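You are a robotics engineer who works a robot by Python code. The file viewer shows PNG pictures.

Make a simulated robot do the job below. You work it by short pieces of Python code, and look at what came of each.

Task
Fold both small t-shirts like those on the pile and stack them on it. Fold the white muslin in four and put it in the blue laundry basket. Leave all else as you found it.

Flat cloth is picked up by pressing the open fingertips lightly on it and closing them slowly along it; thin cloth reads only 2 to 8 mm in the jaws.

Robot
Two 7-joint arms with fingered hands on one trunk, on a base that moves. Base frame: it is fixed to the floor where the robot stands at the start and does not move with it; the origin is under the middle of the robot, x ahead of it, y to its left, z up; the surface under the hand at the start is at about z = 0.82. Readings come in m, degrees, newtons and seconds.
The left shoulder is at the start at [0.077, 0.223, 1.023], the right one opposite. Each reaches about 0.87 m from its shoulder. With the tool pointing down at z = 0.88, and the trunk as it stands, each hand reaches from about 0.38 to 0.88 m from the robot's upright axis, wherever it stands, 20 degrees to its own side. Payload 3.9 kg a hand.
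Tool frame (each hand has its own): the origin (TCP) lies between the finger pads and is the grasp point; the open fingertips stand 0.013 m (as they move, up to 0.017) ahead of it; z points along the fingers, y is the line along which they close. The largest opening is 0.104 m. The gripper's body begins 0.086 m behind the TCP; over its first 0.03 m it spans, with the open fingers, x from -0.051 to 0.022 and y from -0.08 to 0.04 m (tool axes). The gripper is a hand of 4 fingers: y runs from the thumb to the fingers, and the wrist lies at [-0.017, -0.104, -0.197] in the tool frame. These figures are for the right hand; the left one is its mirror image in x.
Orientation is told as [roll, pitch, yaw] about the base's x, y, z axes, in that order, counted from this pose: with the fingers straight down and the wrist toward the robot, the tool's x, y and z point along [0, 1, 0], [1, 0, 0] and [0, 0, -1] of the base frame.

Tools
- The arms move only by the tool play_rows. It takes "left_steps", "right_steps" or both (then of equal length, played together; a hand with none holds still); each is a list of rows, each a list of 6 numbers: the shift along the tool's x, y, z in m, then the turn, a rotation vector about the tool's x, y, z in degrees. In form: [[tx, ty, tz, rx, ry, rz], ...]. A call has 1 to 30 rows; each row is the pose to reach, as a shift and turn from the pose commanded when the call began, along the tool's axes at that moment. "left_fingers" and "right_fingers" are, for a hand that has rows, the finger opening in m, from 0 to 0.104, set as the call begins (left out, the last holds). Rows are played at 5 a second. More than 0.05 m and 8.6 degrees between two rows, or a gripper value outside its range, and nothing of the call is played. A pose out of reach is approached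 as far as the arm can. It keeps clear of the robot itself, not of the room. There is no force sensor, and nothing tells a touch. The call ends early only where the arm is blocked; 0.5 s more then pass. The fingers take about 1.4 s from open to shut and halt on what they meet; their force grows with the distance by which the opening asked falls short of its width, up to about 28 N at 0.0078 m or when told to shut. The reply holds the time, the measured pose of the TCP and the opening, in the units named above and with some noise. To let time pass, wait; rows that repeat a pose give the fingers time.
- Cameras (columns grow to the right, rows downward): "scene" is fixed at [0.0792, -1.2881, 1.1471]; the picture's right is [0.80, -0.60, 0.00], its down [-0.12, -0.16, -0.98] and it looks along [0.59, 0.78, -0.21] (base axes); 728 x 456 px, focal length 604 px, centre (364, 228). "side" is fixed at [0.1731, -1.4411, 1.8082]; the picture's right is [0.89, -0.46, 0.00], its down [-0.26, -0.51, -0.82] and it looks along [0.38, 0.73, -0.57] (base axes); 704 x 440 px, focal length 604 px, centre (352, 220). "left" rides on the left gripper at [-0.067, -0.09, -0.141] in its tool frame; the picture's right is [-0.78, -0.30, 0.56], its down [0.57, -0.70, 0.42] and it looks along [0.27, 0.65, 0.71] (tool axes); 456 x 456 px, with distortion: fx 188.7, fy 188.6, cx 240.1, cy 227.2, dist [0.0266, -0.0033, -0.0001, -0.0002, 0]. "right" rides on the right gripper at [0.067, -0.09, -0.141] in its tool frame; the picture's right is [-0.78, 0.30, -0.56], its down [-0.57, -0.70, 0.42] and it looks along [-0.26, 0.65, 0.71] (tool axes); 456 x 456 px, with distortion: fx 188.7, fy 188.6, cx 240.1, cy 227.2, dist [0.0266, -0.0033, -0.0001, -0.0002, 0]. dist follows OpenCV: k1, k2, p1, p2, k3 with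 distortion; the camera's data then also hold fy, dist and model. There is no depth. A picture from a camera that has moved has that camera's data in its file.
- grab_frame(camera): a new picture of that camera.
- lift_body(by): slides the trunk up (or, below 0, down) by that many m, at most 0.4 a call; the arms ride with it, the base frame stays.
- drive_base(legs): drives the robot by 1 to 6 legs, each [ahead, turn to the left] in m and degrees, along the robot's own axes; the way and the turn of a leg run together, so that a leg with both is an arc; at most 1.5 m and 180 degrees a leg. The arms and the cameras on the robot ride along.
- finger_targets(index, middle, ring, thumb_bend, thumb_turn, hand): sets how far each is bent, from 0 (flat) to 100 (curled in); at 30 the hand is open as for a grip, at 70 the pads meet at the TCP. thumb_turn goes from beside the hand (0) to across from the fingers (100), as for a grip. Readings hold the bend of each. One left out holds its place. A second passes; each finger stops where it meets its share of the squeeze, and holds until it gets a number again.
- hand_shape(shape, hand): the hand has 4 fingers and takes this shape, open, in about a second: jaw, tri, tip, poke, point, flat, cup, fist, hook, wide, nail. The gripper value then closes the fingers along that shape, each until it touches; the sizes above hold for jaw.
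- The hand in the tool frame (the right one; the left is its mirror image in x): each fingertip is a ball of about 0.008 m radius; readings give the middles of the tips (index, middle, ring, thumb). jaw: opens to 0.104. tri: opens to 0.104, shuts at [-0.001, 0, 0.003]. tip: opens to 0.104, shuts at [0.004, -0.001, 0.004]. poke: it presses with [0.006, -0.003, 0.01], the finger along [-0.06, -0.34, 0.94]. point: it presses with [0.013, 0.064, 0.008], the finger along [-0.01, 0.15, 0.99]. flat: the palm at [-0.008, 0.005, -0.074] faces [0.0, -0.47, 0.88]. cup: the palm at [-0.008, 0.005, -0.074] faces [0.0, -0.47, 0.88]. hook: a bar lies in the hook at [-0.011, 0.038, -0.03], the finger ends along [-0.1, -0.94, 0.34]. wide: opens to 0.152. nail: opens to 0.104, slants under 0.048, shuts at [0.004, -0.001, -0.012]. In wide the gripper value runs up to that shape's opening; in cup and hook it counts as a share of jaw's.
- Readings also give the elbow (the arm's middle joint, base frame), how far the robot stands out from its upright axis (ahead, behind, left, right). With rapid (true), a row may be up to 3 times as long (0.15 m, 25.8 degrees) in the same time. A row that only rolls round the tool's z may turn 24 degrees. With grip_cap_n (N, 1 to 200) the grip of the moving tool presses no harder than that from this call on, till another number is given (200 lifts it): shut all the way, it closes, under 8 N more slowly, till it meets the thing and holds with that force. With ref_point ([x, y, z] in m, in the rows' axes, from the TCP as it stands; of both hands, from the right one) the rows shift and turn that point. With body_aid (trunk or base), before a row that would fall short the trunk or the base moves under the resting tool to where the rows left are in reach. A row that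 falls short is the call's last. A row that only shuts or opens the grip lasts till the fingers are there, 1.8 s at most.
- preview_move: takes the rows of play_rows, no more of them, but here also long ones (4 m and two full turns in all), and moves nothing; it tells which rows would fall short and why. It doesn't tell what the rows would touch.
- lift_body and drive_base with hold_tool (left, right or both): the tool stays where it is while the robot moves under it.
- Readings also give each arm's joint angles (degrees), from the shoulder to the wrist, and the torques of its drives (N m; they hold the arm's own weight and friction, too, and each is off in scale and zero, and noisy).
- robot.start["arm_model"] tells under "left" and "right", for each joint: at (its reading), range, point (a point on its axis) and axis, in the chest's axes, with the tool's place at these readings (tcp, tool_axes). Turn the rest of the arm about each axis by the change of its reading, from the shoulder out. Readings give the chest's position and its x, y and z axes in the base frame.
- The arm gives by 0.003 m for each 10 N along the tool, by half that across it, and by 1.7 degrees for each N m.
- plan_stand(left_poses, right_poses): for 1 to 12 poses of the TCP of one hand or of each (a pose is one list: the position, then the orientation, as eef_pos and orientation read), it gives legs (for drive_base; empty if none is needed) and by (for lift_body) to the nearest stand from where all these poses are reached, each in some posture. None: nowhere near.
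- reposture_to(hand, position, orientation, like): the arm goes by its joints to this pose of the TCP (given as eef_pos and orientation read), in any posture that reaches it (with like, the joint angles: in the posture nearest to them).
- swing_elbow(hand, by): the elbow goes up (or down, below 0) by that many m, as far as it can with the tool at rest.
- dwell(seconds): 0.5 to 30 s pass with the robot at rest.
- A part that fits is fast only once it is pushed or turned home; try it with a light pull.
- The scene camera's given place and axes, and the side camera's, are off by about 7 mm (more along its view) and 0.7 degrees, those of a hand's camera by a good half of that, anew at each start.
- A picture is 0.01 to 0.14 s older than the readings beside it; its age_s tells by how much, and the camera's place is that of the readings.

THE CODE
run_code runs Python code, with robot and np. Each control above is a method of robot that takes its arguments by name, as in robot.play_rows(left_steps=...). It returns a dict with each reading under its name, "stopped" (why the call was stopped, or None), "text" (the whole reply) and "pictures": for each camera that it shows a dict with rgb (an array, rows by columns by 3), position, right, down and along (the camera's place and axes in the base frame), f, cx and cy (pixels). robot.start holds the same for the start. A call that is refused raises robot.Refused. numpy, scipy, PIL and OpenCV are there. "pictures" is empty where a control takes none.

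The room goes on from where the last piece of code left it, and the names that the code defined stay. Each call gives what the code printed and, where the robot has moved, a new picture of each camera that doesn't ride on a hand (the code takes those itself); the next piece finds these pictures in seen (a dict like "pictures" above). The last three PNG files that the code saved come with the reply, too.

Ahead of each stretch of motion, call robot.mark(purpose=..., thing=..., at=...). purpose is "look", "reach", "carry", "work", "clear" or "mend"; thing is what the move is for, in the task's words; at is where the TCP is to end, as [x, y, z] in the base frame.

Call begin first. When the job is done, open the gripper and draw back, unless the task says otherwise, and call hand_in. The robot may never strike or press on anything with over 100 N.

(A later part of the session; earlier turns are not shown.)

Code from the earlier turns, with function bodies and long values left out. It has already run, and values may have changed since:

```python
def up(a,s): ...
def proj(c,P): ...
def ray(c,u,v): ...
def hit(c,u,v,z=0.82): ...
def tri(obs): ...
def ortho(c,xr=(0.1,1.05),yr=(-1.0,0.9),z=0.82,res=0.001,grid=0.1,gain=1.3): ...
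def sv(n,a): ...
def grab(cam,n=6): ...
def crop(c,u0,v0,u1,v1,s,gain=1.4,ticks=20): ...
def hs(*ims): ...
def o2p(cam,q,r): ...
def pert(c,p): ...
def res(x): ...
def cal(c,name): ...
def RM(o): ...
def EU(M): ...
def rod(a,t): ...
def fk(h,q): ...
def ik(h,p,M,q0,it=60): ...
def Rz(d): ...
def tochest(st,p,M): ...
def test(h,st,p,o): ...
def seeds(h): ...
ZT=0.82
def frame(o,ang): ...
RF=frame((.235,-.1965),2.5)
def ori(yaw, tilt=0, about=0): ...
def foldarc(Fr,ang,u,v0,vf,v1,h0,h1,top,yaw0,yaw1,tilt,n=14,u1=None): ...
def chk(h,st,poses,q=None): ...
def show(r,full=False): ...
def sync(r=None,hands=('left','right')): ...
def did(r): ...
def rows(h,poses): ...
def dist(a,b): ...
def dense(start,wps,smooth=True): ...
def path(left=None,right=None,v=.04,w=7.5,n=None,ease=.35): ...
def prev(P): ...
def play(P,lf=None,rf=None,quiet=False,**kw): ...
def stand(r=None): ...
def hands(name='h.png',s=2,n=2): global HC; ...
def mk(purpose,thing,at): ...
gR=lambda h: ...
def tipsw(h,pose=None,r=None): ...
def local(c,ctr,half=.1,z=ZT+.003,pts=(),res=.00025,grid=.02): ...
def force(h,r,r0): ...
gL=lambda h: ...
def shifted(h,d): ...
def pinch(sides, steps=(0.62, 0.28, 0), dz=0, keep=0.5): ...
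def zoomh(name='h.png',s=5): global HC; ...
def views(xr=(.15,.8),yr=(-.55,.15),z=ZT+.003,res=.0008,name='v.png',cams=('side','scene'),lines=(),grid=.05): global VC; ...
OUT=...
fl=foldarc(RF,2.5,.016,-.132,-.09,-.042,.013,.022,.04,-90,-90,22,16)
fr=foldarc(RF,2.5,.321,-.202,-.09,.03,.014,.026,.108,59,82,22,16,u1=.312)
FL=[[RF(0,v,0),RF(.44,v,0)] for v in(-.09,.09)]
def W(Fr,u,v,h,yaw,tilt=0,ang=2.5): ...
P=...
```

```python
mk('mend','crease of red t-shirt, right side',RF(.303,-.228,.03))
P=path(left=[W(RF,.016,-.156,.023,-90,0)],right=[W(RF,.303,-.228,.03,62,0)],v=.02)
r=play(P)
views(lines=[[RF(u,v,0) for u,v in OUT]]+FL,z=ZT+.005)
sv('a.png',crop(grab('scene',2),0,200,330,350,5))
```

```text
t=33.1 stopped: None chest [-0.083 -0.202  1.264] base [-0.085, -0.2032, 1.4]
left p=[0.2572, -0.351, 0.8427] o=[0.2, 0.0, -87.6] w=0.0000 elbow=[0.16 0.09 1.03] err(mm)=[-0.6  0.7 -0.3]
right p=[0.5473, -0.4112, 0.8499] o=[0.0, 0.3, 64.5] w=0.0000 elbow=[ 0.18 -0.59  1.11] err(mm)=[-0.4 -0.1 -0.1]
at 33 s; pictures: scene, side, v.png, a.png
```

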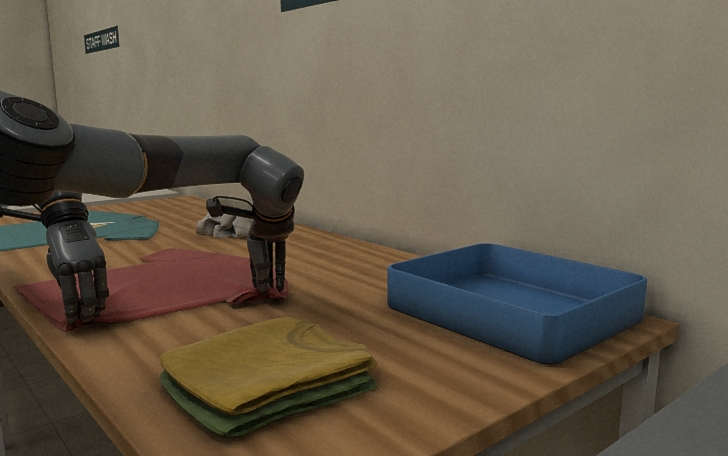

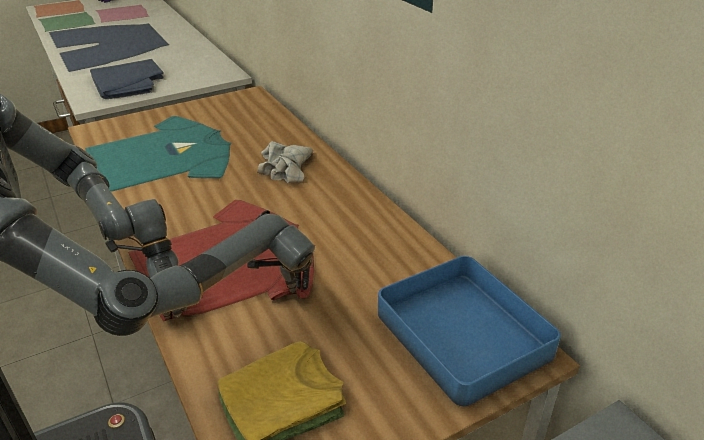

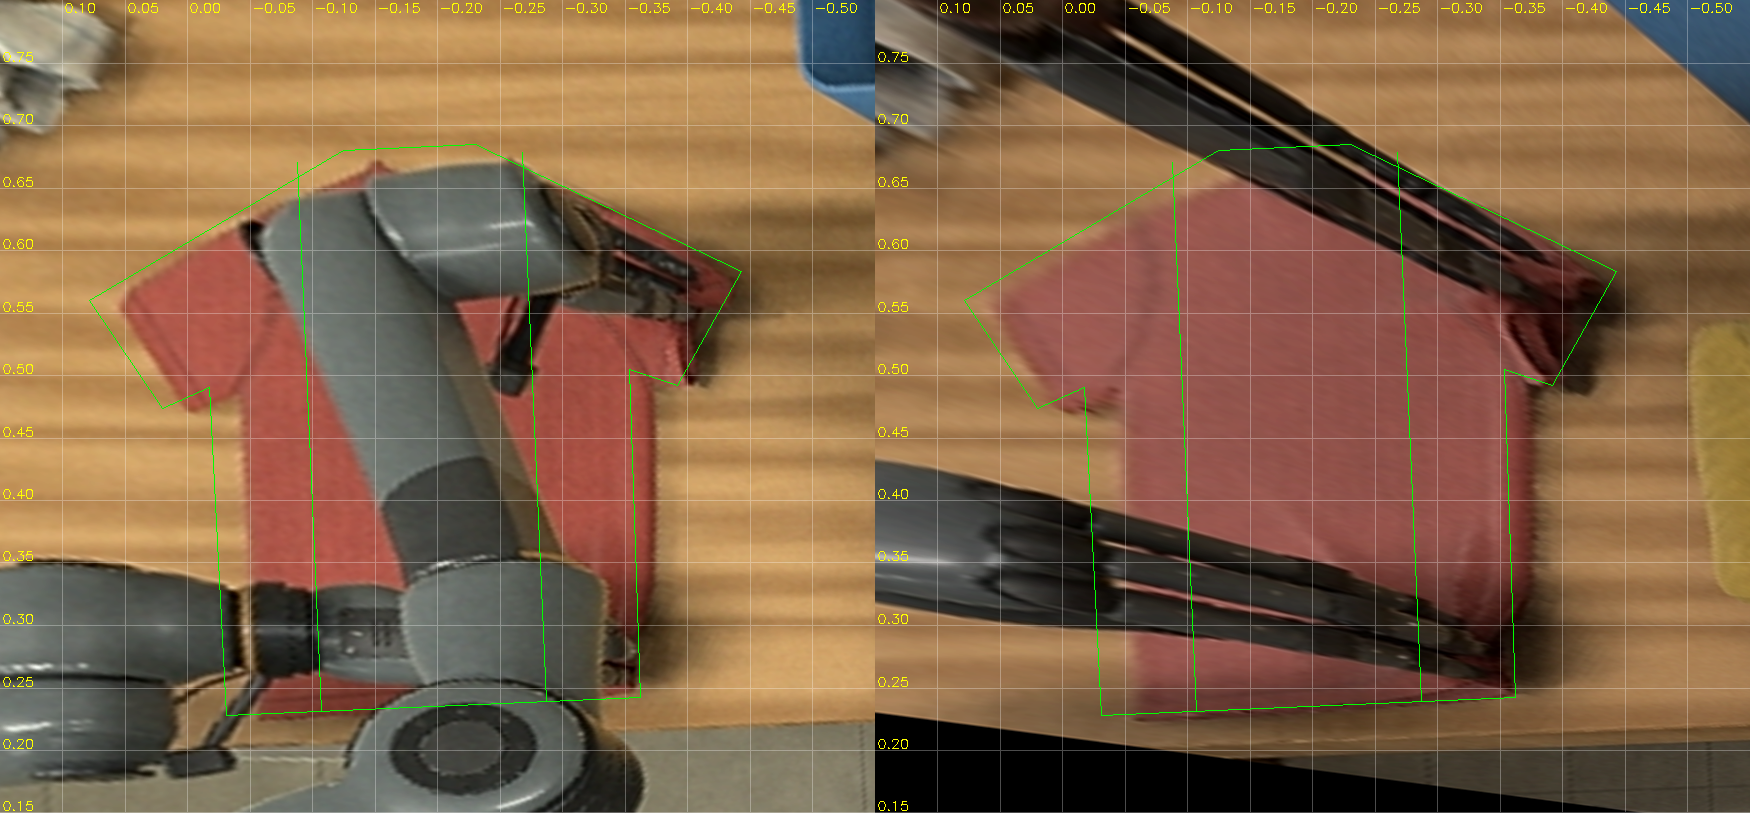

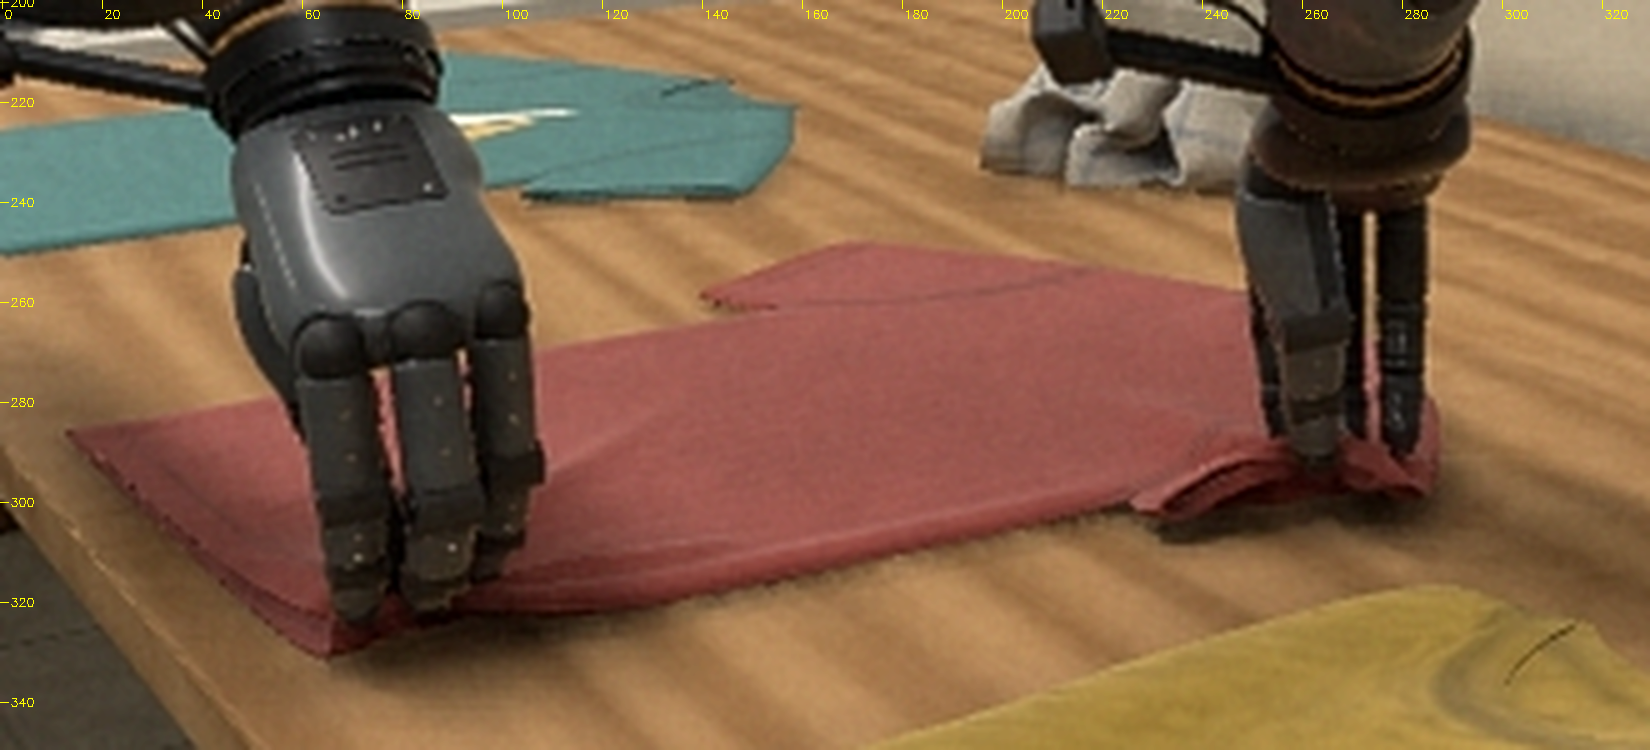

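```python
RF=frame((.231,-.2195),2.5)
mk('work','fold right side of red t-shirt',RF(.314,.015,.027))
P=path(left=[W(RF,.02,-.115,.034,-90,-5),W(RF,.02,-.092,.038,-90,-11),W(RF,.02,-.07,.031,-90,-17),W(RF,.02,-.052,.022,-90,-22)],
       right=[W(RF,.312,-.155,.06,66,-5),W(RF,.314,-.095,.075,72,-11),W(RF,.314,-.035,.055,78,-17),W(RF,.314,.015,.027,82,-22)],v=.02)
r=play(P)
FL=[[RF(0,v,0),RF(.44,v,0)] for v in(-.09,.09)]
views(lines=[[RF(u,v,0) for u,v in OUT]]+FL,z=ZT+.005)
sv('a.png',crop(VC['side'],120,190,330,310,8));hands()
```

```text
t=36.3 stopped: None chest [-0.084 -0.202  1.264] base [-0.085, -0.2032, 1.4]
left p=[0.253, -0.2705, 0.8423] o=[0.0, -22.1, -87.6] w=0.0000 elbow=[0.1  0.2  1.06] err(mm)=[-0.2  0.1  0.3]
right p=[0.543, -0.1908, 0.8468] o=[-3.1, 21.8, 83.9] w=0.0000 elbow=[ 0.26 -0.41  1.13] err(mm)=[-1.   0.  -0.2]
at 36 s; pictures: scene, side, v.png, a.png, h.png
```

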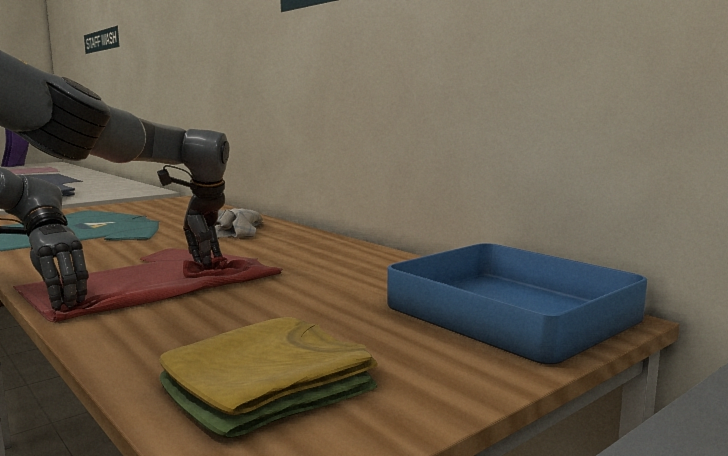

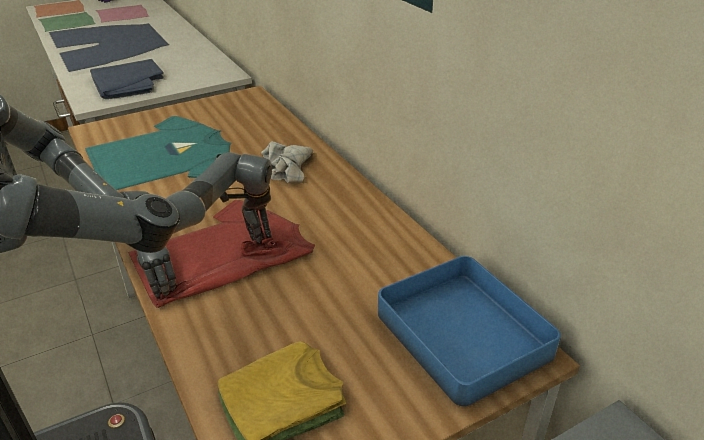

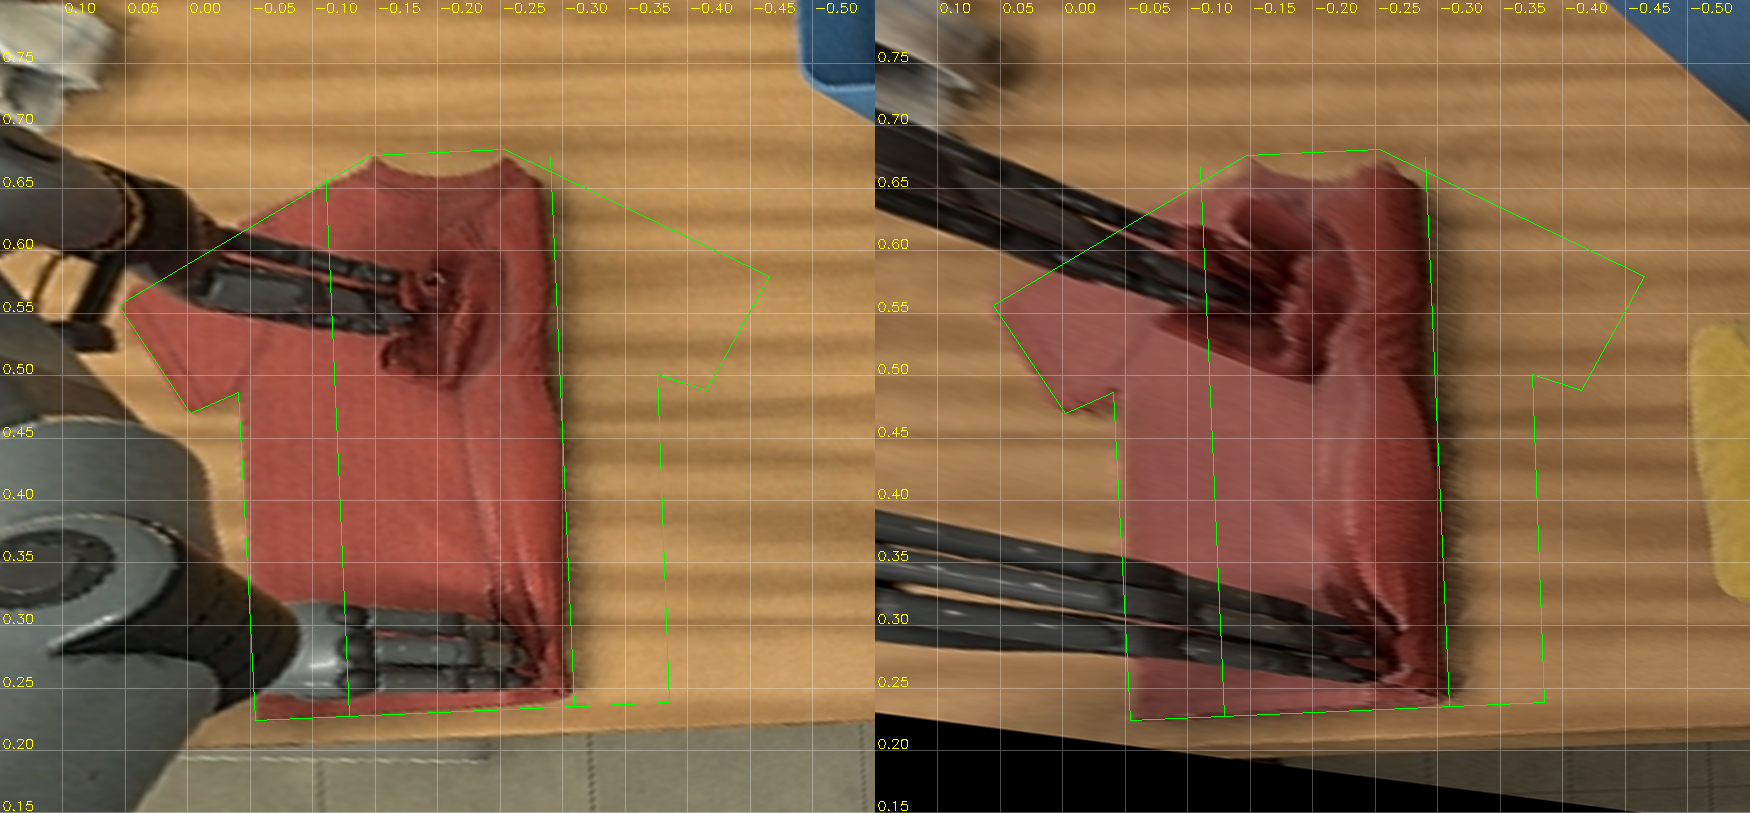

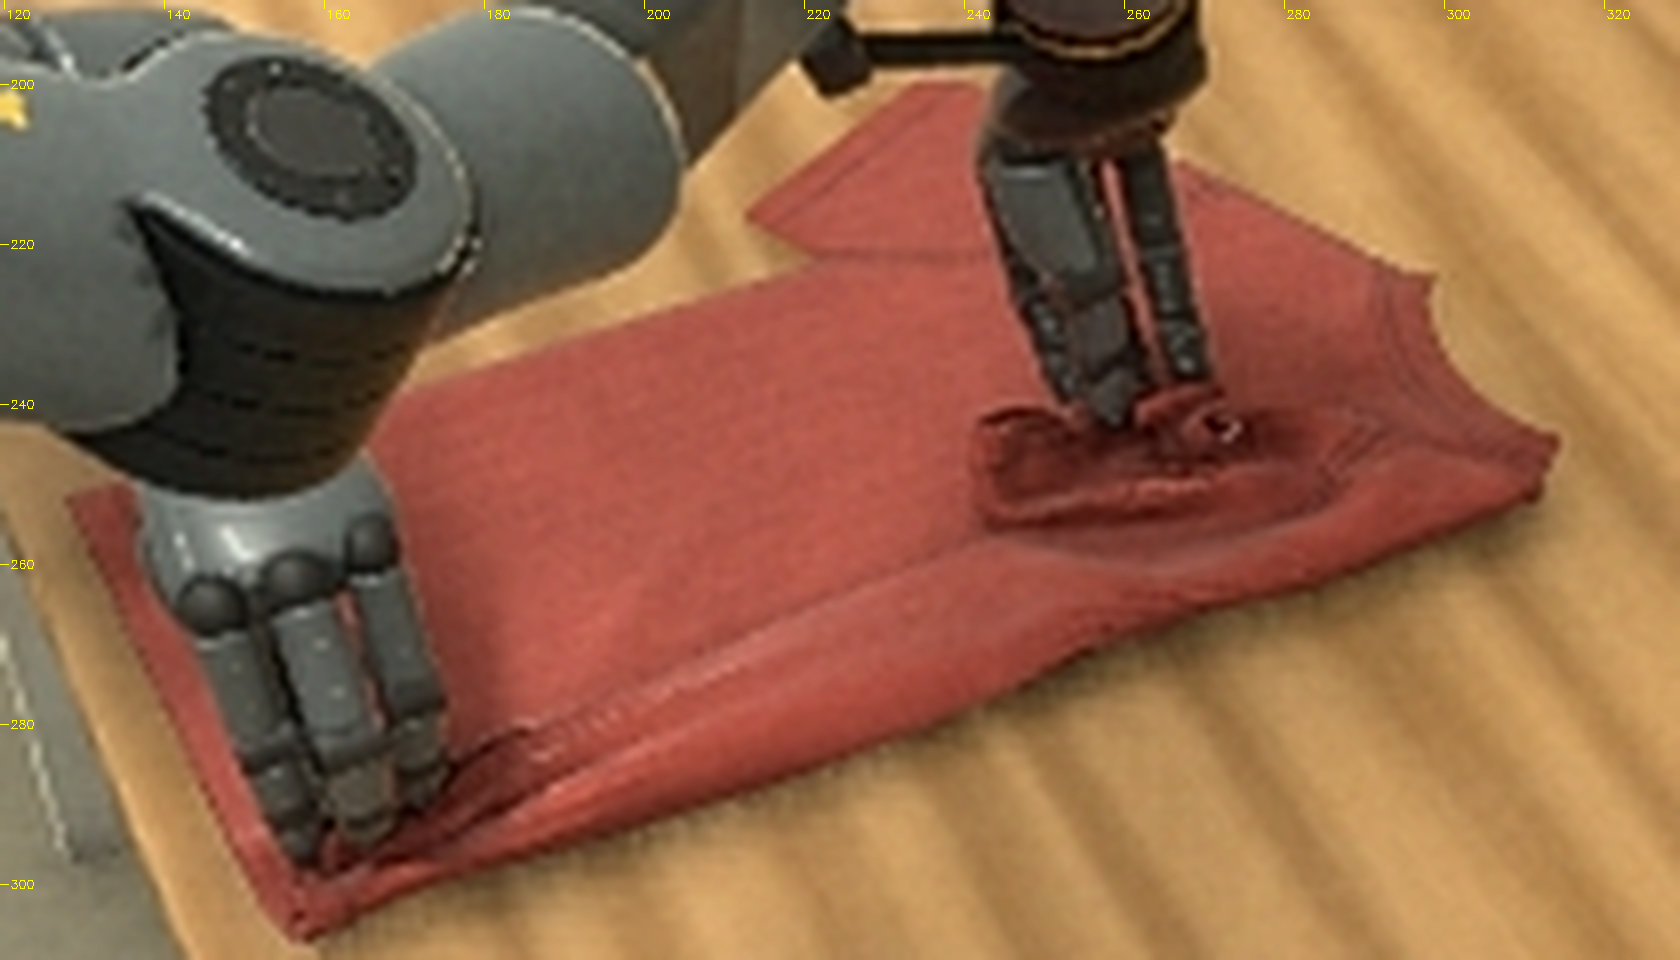

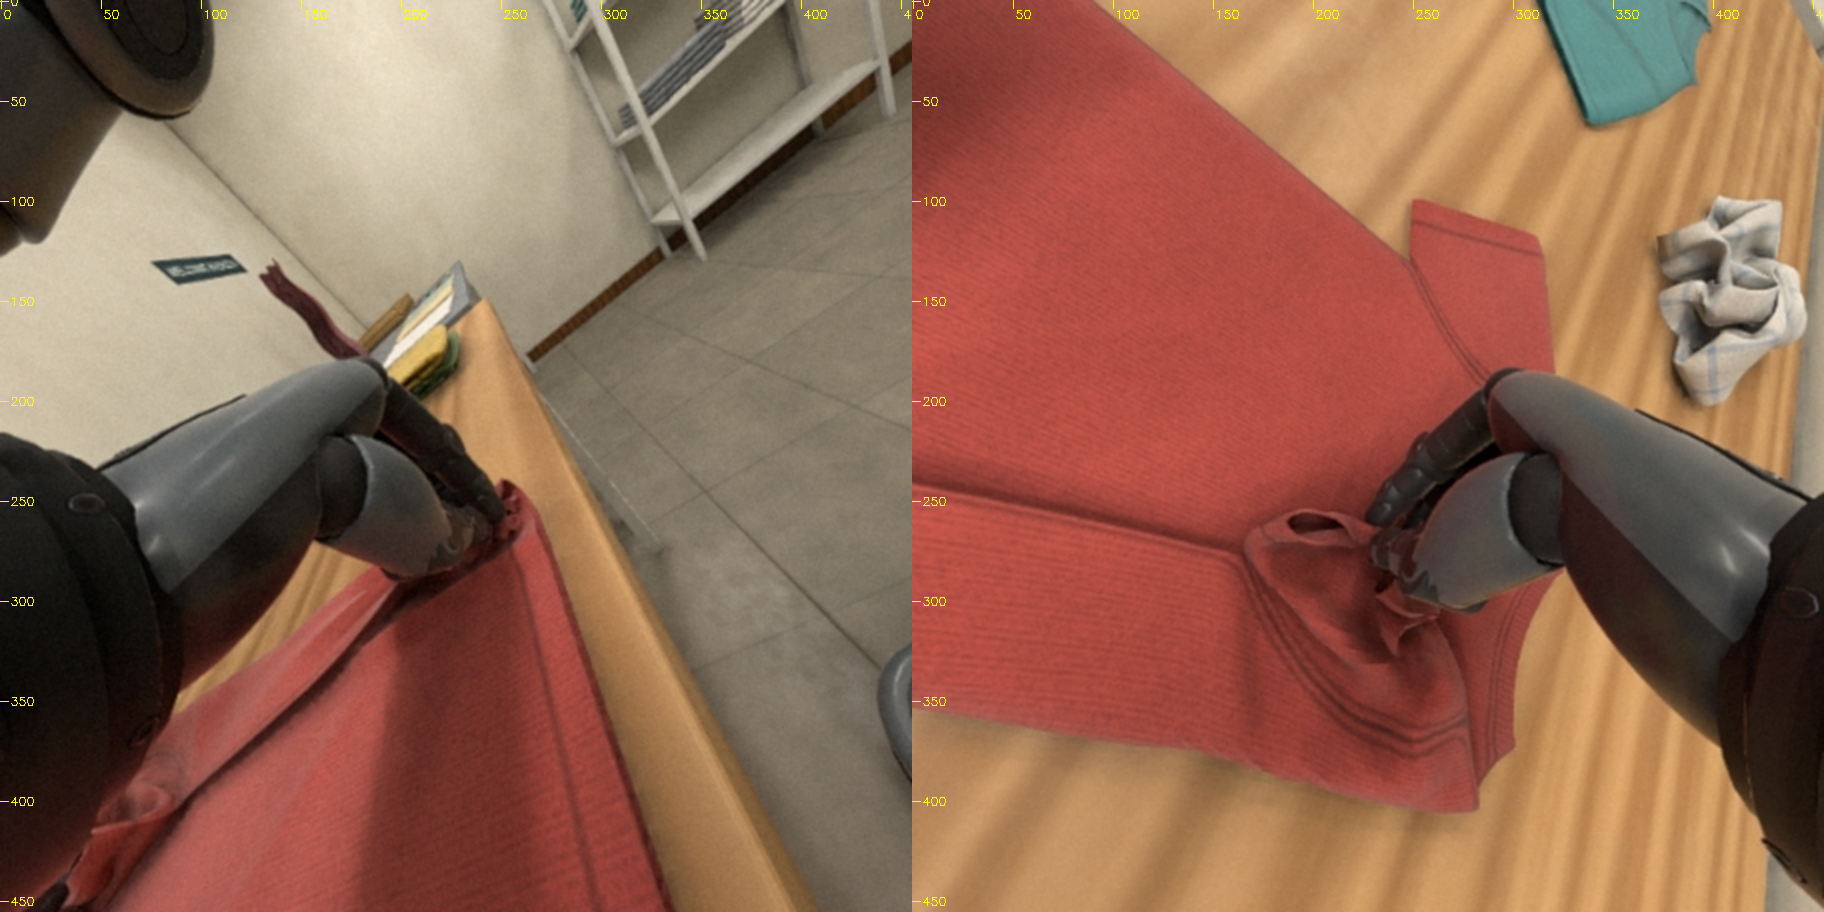

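```python
mk('clear','red t-shirt, right flap',RF(.31,.10,.10))
P=path(left=[W(RF,.02,-.03,.025,-90,-12),W(RF,.02,.015,.023,-90,-2),W(RF,.02,.035,.045,-90,0),W(RF,.04,.06,.11,-85,0)],
       right=[W(RF,.314,.04,.028,82,-12),W(RF,.31,.09,.024,82,-2),W(RF,.30,.10,.05,80,0),W(RF,.26,.02,.14,75,0)],v=.018)
prev(P)
r=play(P,lf=.034,rf=.04)
views(lines=[[RF(u,v,0) for u,v in OUT]]+FL,z=ZT+.005)
sv('a.png',crop(VC['scene'],0,200,330,350,5));hands()
```

```text
preview: every row is in reach
left fingertips at the last pose, as now bent (base frame): [[0.262, -0.163, 0.927], [0.28, -0.163, 0.926], [0.297, -0.154, 0.929], [0.271, -0.157, 0.93]]
right fingertips at the last pose, as now bent (base frame): [[0.484, -0.179, 0.956], [0.501, -0.185, 0.956], [0.518, -0.193, 0.959], [0.488, -0.193, 0.959]]
t=39.4 stopped: None chest [-0.083 -0.202  1.263] base [-0.085, -0.2032, 1.3]
left p=[0.2686, -0.1578, 0.9295] o=[-0.1, 0.1, -82.7] w=0.0357 elbow=[0.11 0.26 1.14] err(mm)=[ 0.3  0.  -0.5]
right p=[0.4888, -0.1882, 0.9596] o=[-0.2, 0.1, 78.0] w=0.0406 elbow=[ 0.22 -0.53  1.11] err(mm)=[-1.1 -0.  -0.4]
at 39 s; pictures: scene, side, v.png, a.png, h.png
```

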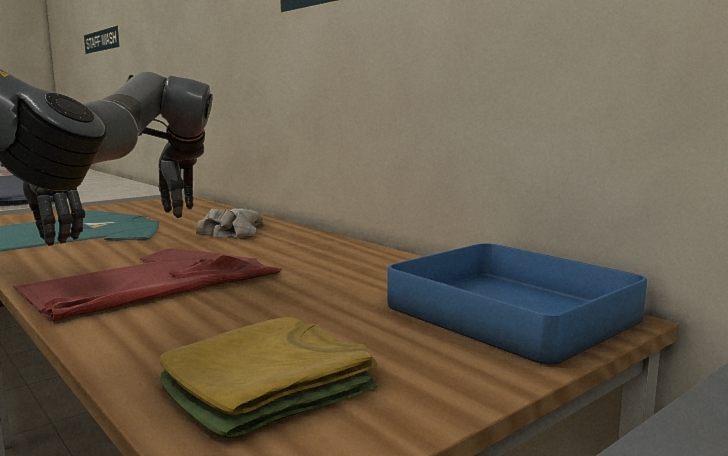

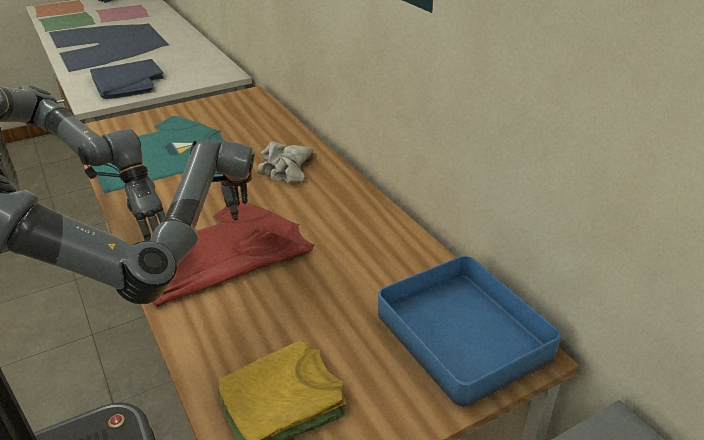

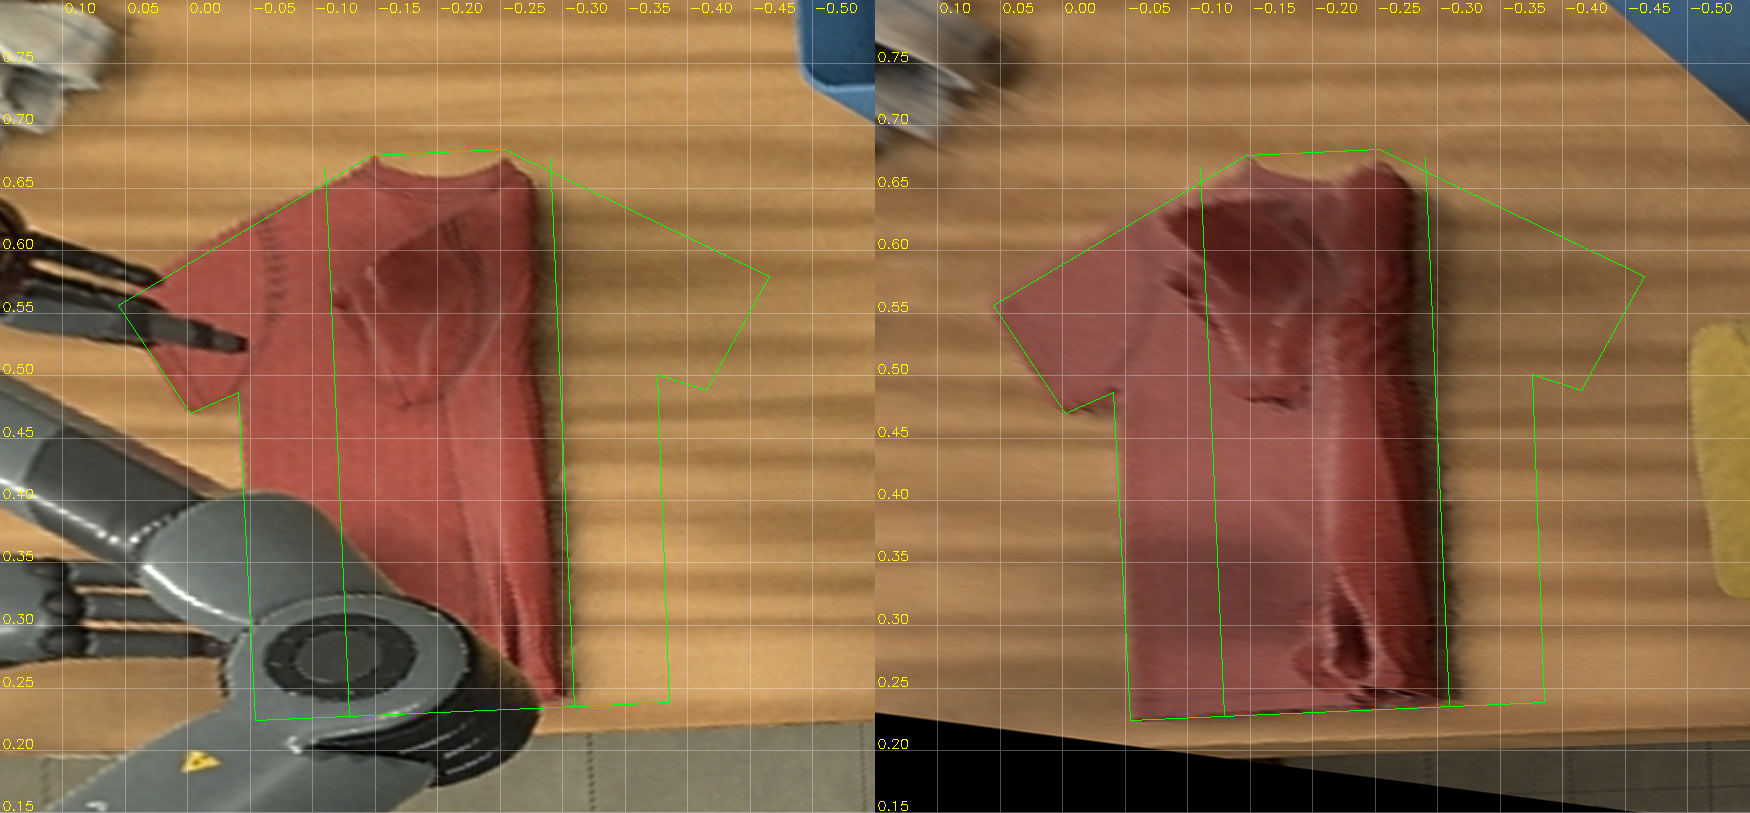

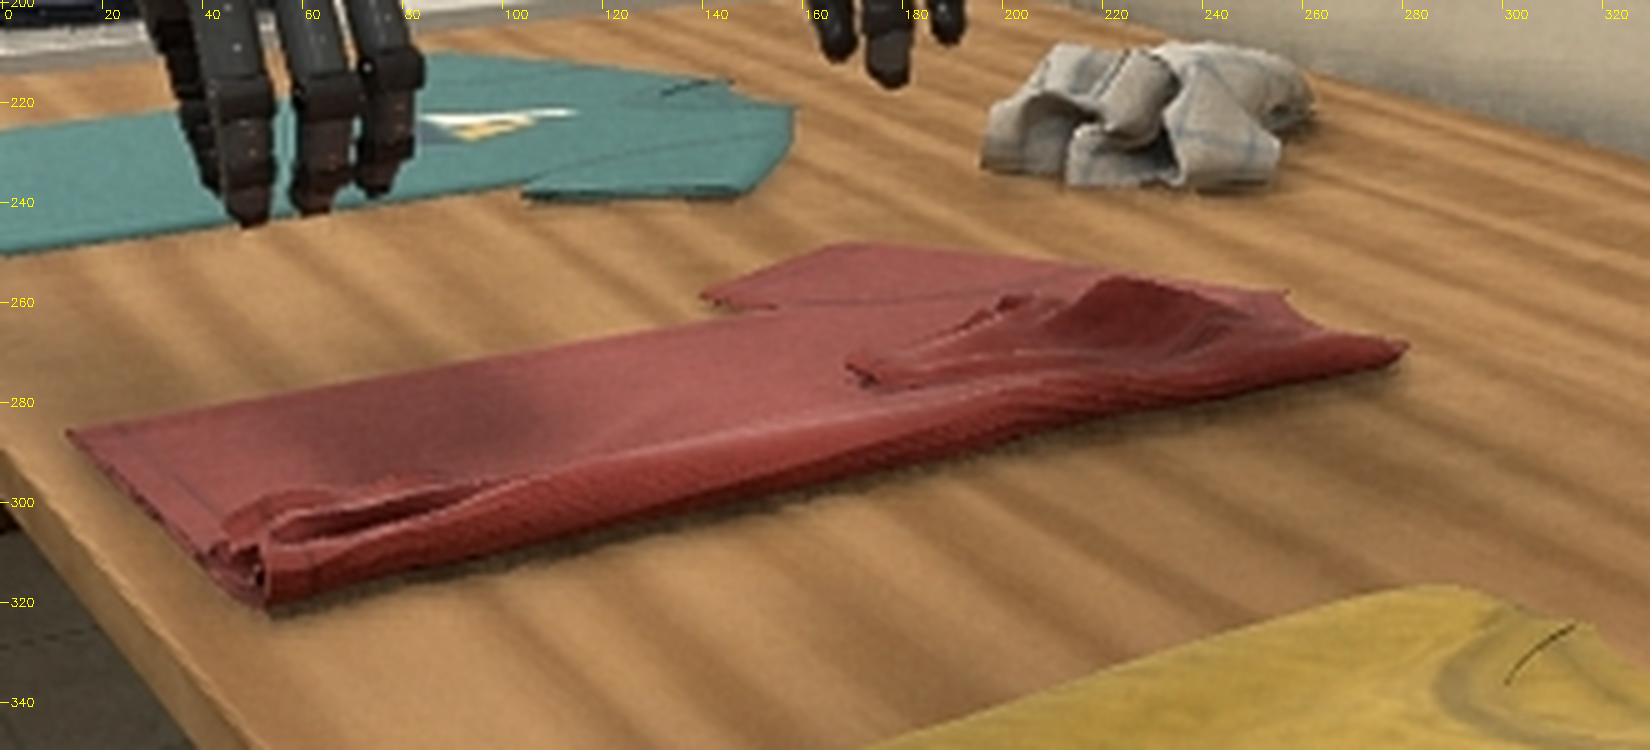

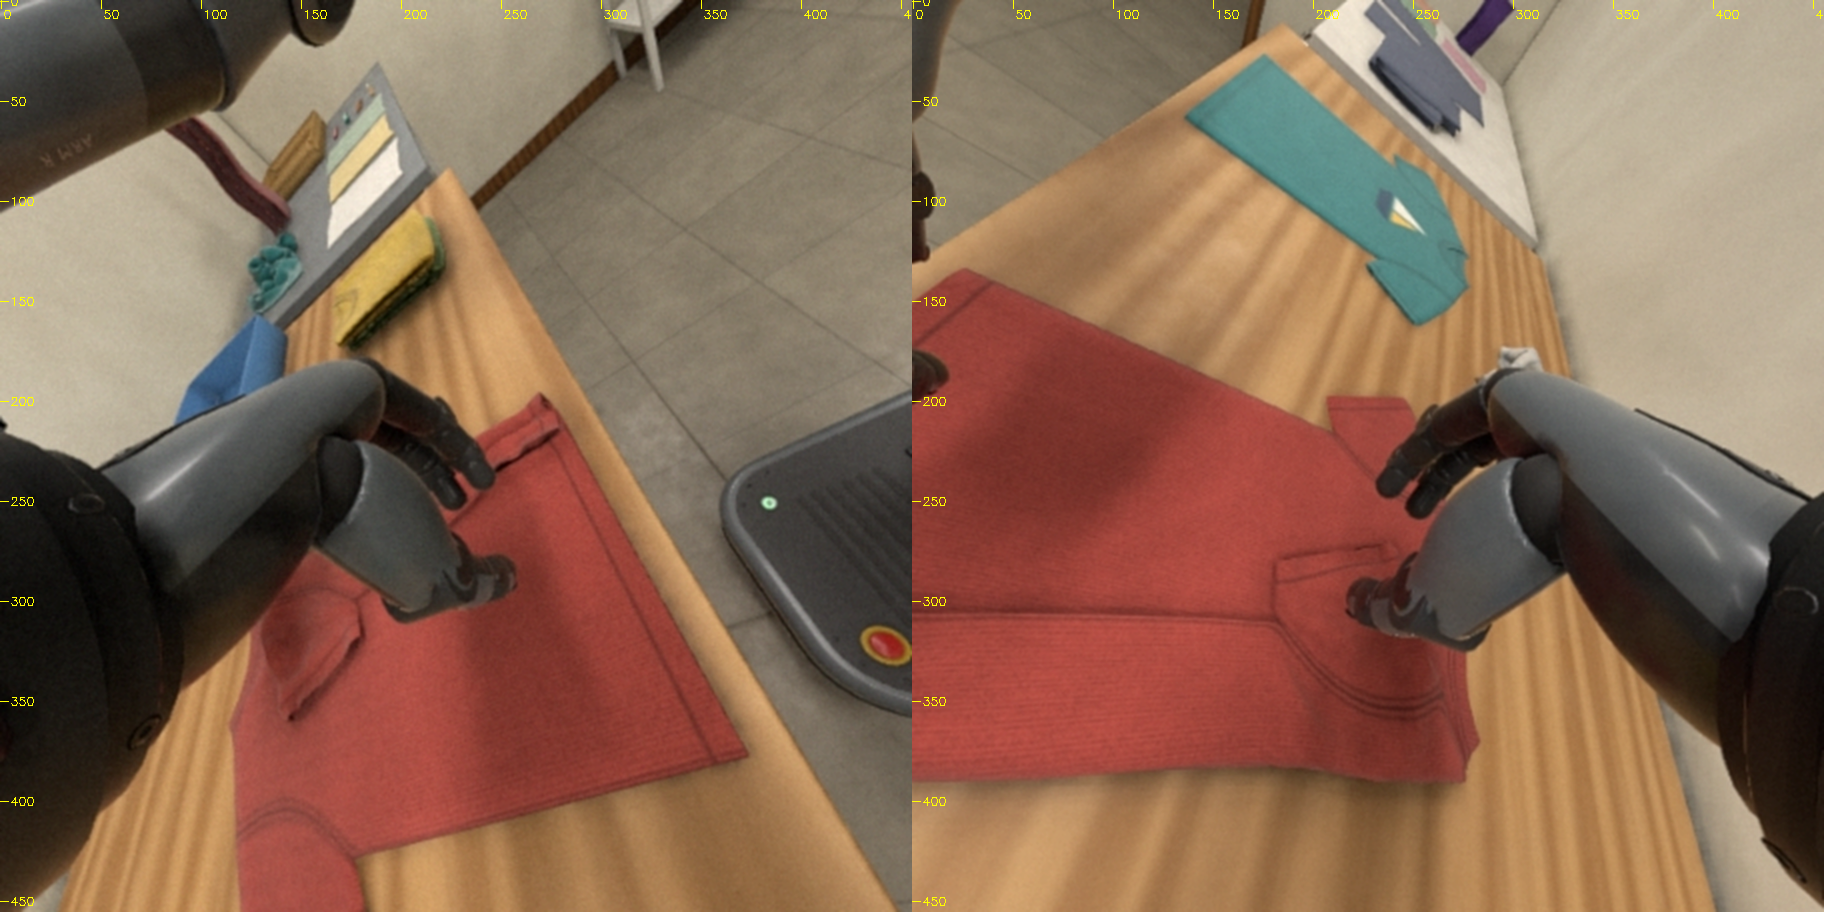

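```python
def cuff(sg,inside,frac=.55):
    b=np.array([.248,.2065]);t=np.array([.337,.2604]);e=b+frac*(t-b)+inside*np.array([.518,-.855]);return e[0],sg*e[1]
uL,vL=cuff(1,.013)
gL=lambda h:W(RF,uL,vL,h,-59); gR=lambda h:W(RF,.018,.154,h,90)
P=path(left=[W(RF,.09,.19,.13,-75),W(RF,.23,.235,.10,-65),gL(.04)],right=[W(RF,.19,-.01,.14,80),W(RF,.06,.06,.11,87),gR(.04)])
r=prev(P)
if 'every row' in r['text']:
    mk('reach','red t-shirt, left sleeve and hem corner',gL(.04)[0])
    r=play(P,lf=.03,rf=.027);r0=r
    HC={k:grab(k,2) for k in('left','right')}
    sv('a.png',hs(local(HC['left'],gL(0)[0],pts=tipsw('left',gL(.012))),local(HC['right'],gR(0)[0],pts=tipsw('right',gR(.012)))))
    views(lines=[[RF(u,v,0) for u,v in OUT]]+FL,z=ZT+.005)
```

```text
preview: every row is in reach
left fingertips at the last pose, as now bent (base frame): [[0.531, -0.007, 0.857], [0.548, 0.004, 0.856], [0.565, 0.015, 0.86], [0.51, 0.04, 0.857]]
right fingertips at the last pose, as now bent (base frame): [[0.231, -0.038, 0.855], [0.251, -0.037, 0.855], [0.272, -0.036, 0.859], [0.242, -0.094, 0.857]]
t=42.3 stopped: None chest [-0.083 -0.202  1.263] base [-0.085, -0.2032, 1.4]
left p=[0.5245, 0.0186, 0.8597] o=[0.0, 0.0, -56.4] w=0.0298 elbow=[0.16 0.23 1.14] err(mm)=[-0.1  0.  -0.3]
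right p=[0.2414, -0.0648, 0.8594] o=[-0.2, 0.2, 92.8] w=0.0283 elbow=[ 0.15 -0.5   1.03] err(mm)=[-0.9  0.1 -0.6]
at 42 s; pictures: scene, side, a.png, v.png
```

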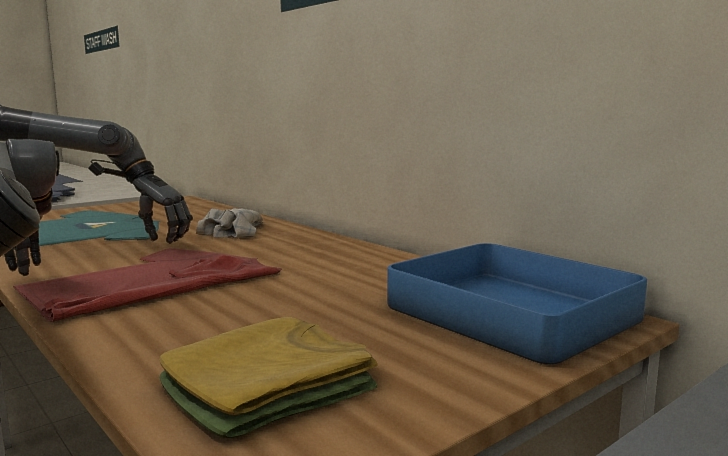

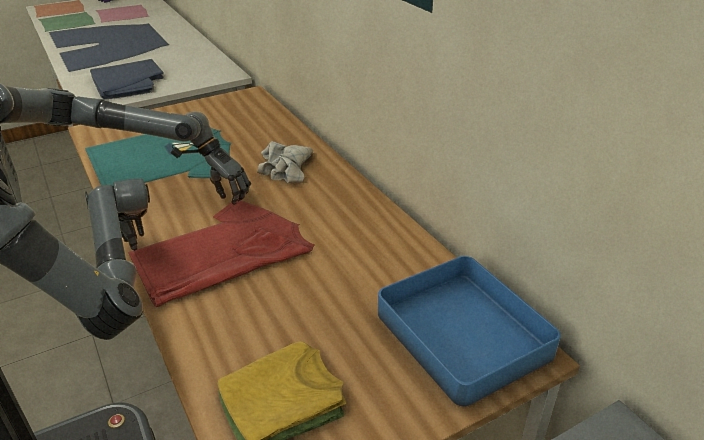

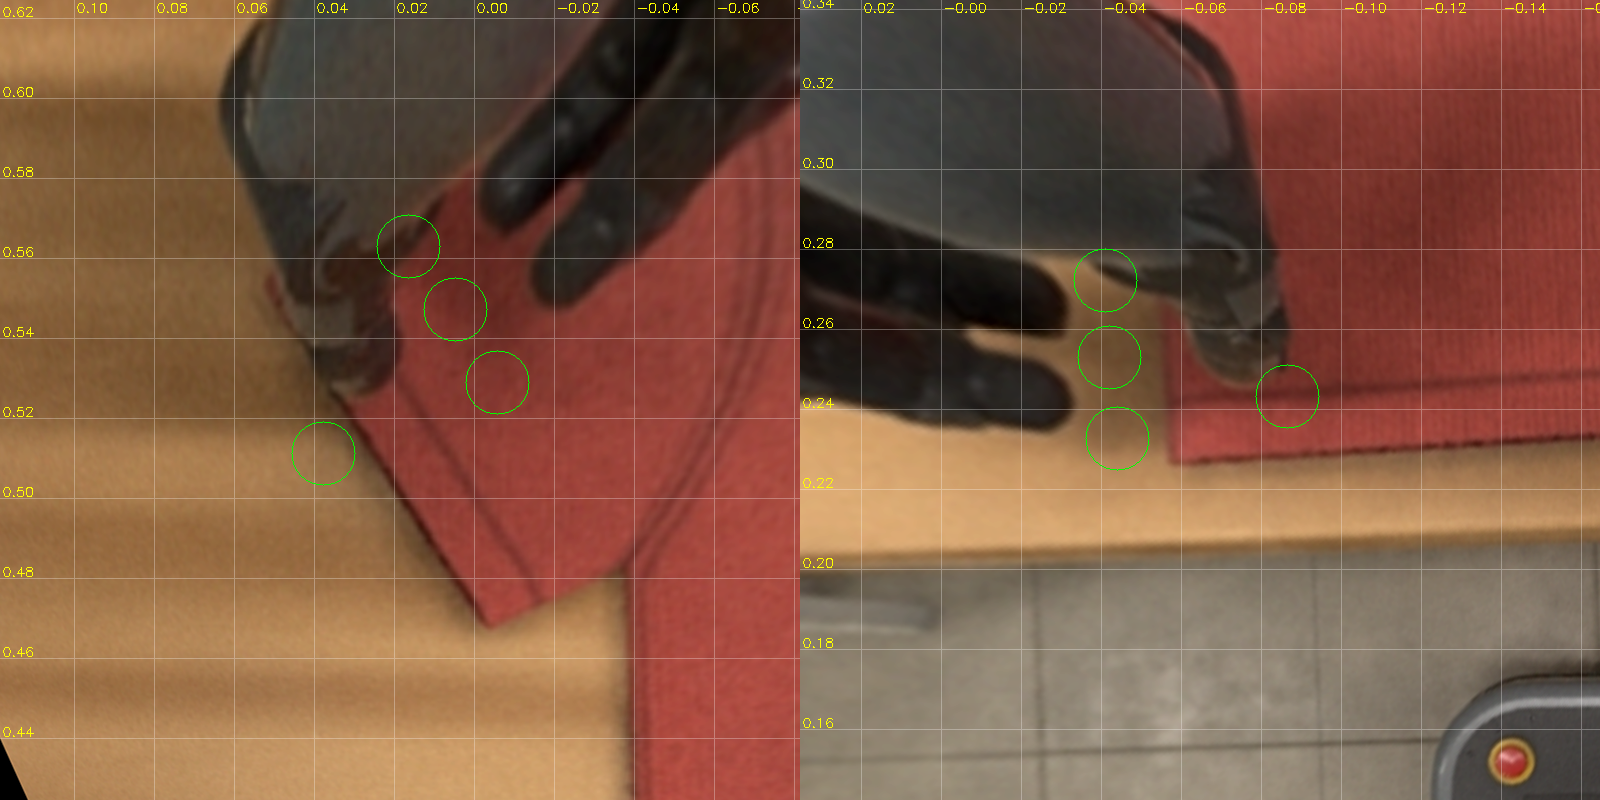

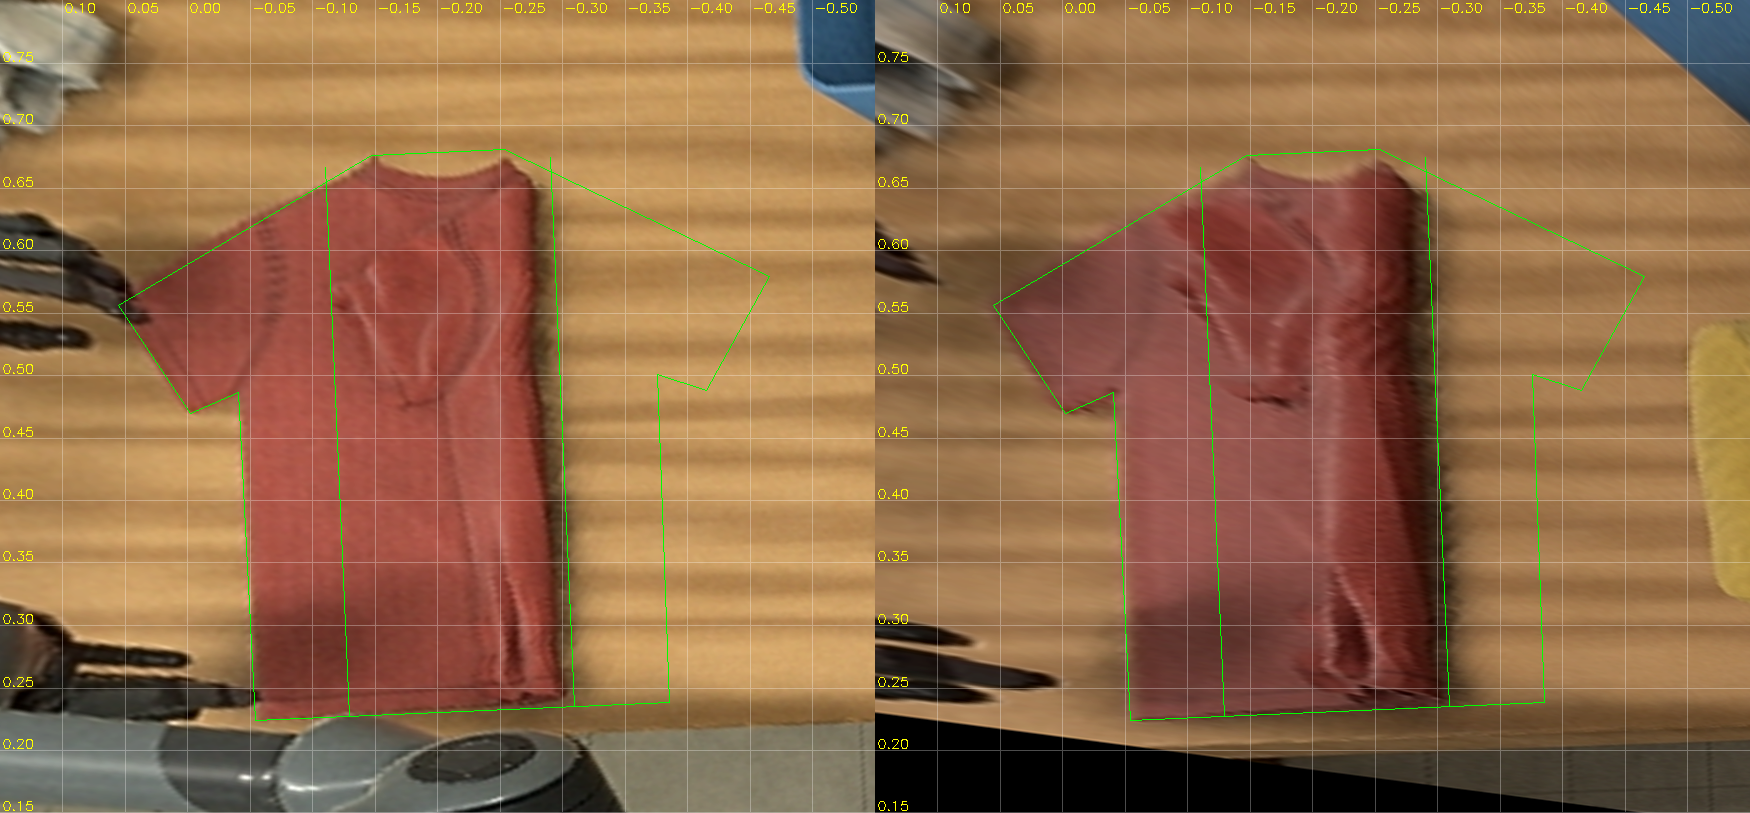

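```python
uL,vL=cuff(1,.015)
gR=lambda h:W(RF,.02,.151,h,90)
mk('reach','red t-shirt, left sleeve and hem corner',gL(.011)[0])
r=play(path(left=[gL(.011)],right=[gR(.012)],v=.008));print([force(h,r,r0) for h in('left','right')])
mk('work','pinch red t-shirt',gL(.011)[0])
r=pinch({'left':(.03,1),'right':(.027,-1)},steps=(.5,0),dz=-.001,keep=.35);show(r,True)
print([force(h,r,r0) for h in('left','right')]);zoomh()
```

```text
t=43.4 stopped: None chest [-0.084 -0.202  1.264] base [-0.085, -0.2032, 1.4]
left p=[0.5253, 0.0166, 0.8314] o=[0.1, -0.1, -56.4] w=0.0299 elbow=[0.16 0.22 1.13] err(mm)=[-0.4 -0.3  0.4]
right p=[0.2432, -0.0682, 0.8325] o=[-0.3, 0.2, 92.9] w=0.0283 elbow=[ 0.15 -0.5   1.03] err(mm)=[-1.2 -0.4  0.5]
[array([0. , 0.2, 2.5]), array([0.9, 0. , 2.3])]
t=45.4 stopped: None chest [-0.084 -0.202  1.263] base [-0.085, -0.2032, 1.4]
left p=[0.5314, 0.0089, 0.8309] o=[0.1, -0.1, -56.4] w=0.0042 elbow=[0.16 0.21 1.13] err(mm)=[-0.1  0.8  0.9]
   q [38.3, 49.4, -50.6, 82.1, 82.3, -46.1, -33.7] 
   tau [15.79, 6.47, 11.08, 4.47, -0.51, 0.5, -0.07] 
   tips [[-0.0077, 0.0099, 0.0028], [0.011, 0.007, 0.0036], [0.0298, 0.0049, 0.0015], [-0.0002, -0.0038, 0.0007]] [70.0, 70.0, 71.0, 69.0, 100.0]
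right p=[0.2439, -0.0772, 0.8312] o=[-0.2, 0.2, 92.8] w=0.0066 elbow=[ 0.14 -0.51  1.03] err(mm)=[-0.9  0.   0.2]
   q [27.2, 25.8, -70.4, 113.8, 40.7, -59.2, -12.0] 
   tau [9.02, -2.94, 4.53, 6.24, -0.38, 0.55, -0.02] 
   tips [[0.0073, 0.0108, 0.0029], [-0.011, 0.0091, 0.0028], [-0.0301, 0.0059, -0.0003], [0.0011, -0.0025, -0.0003]] [70.0, 70.0, 71.0, 69.0, 100.0]
[array([-0.3,  0.6,  3.4]), array([1. , 0.7, 0.3])]
at 45 s; pictures: scene, side, h.png
```

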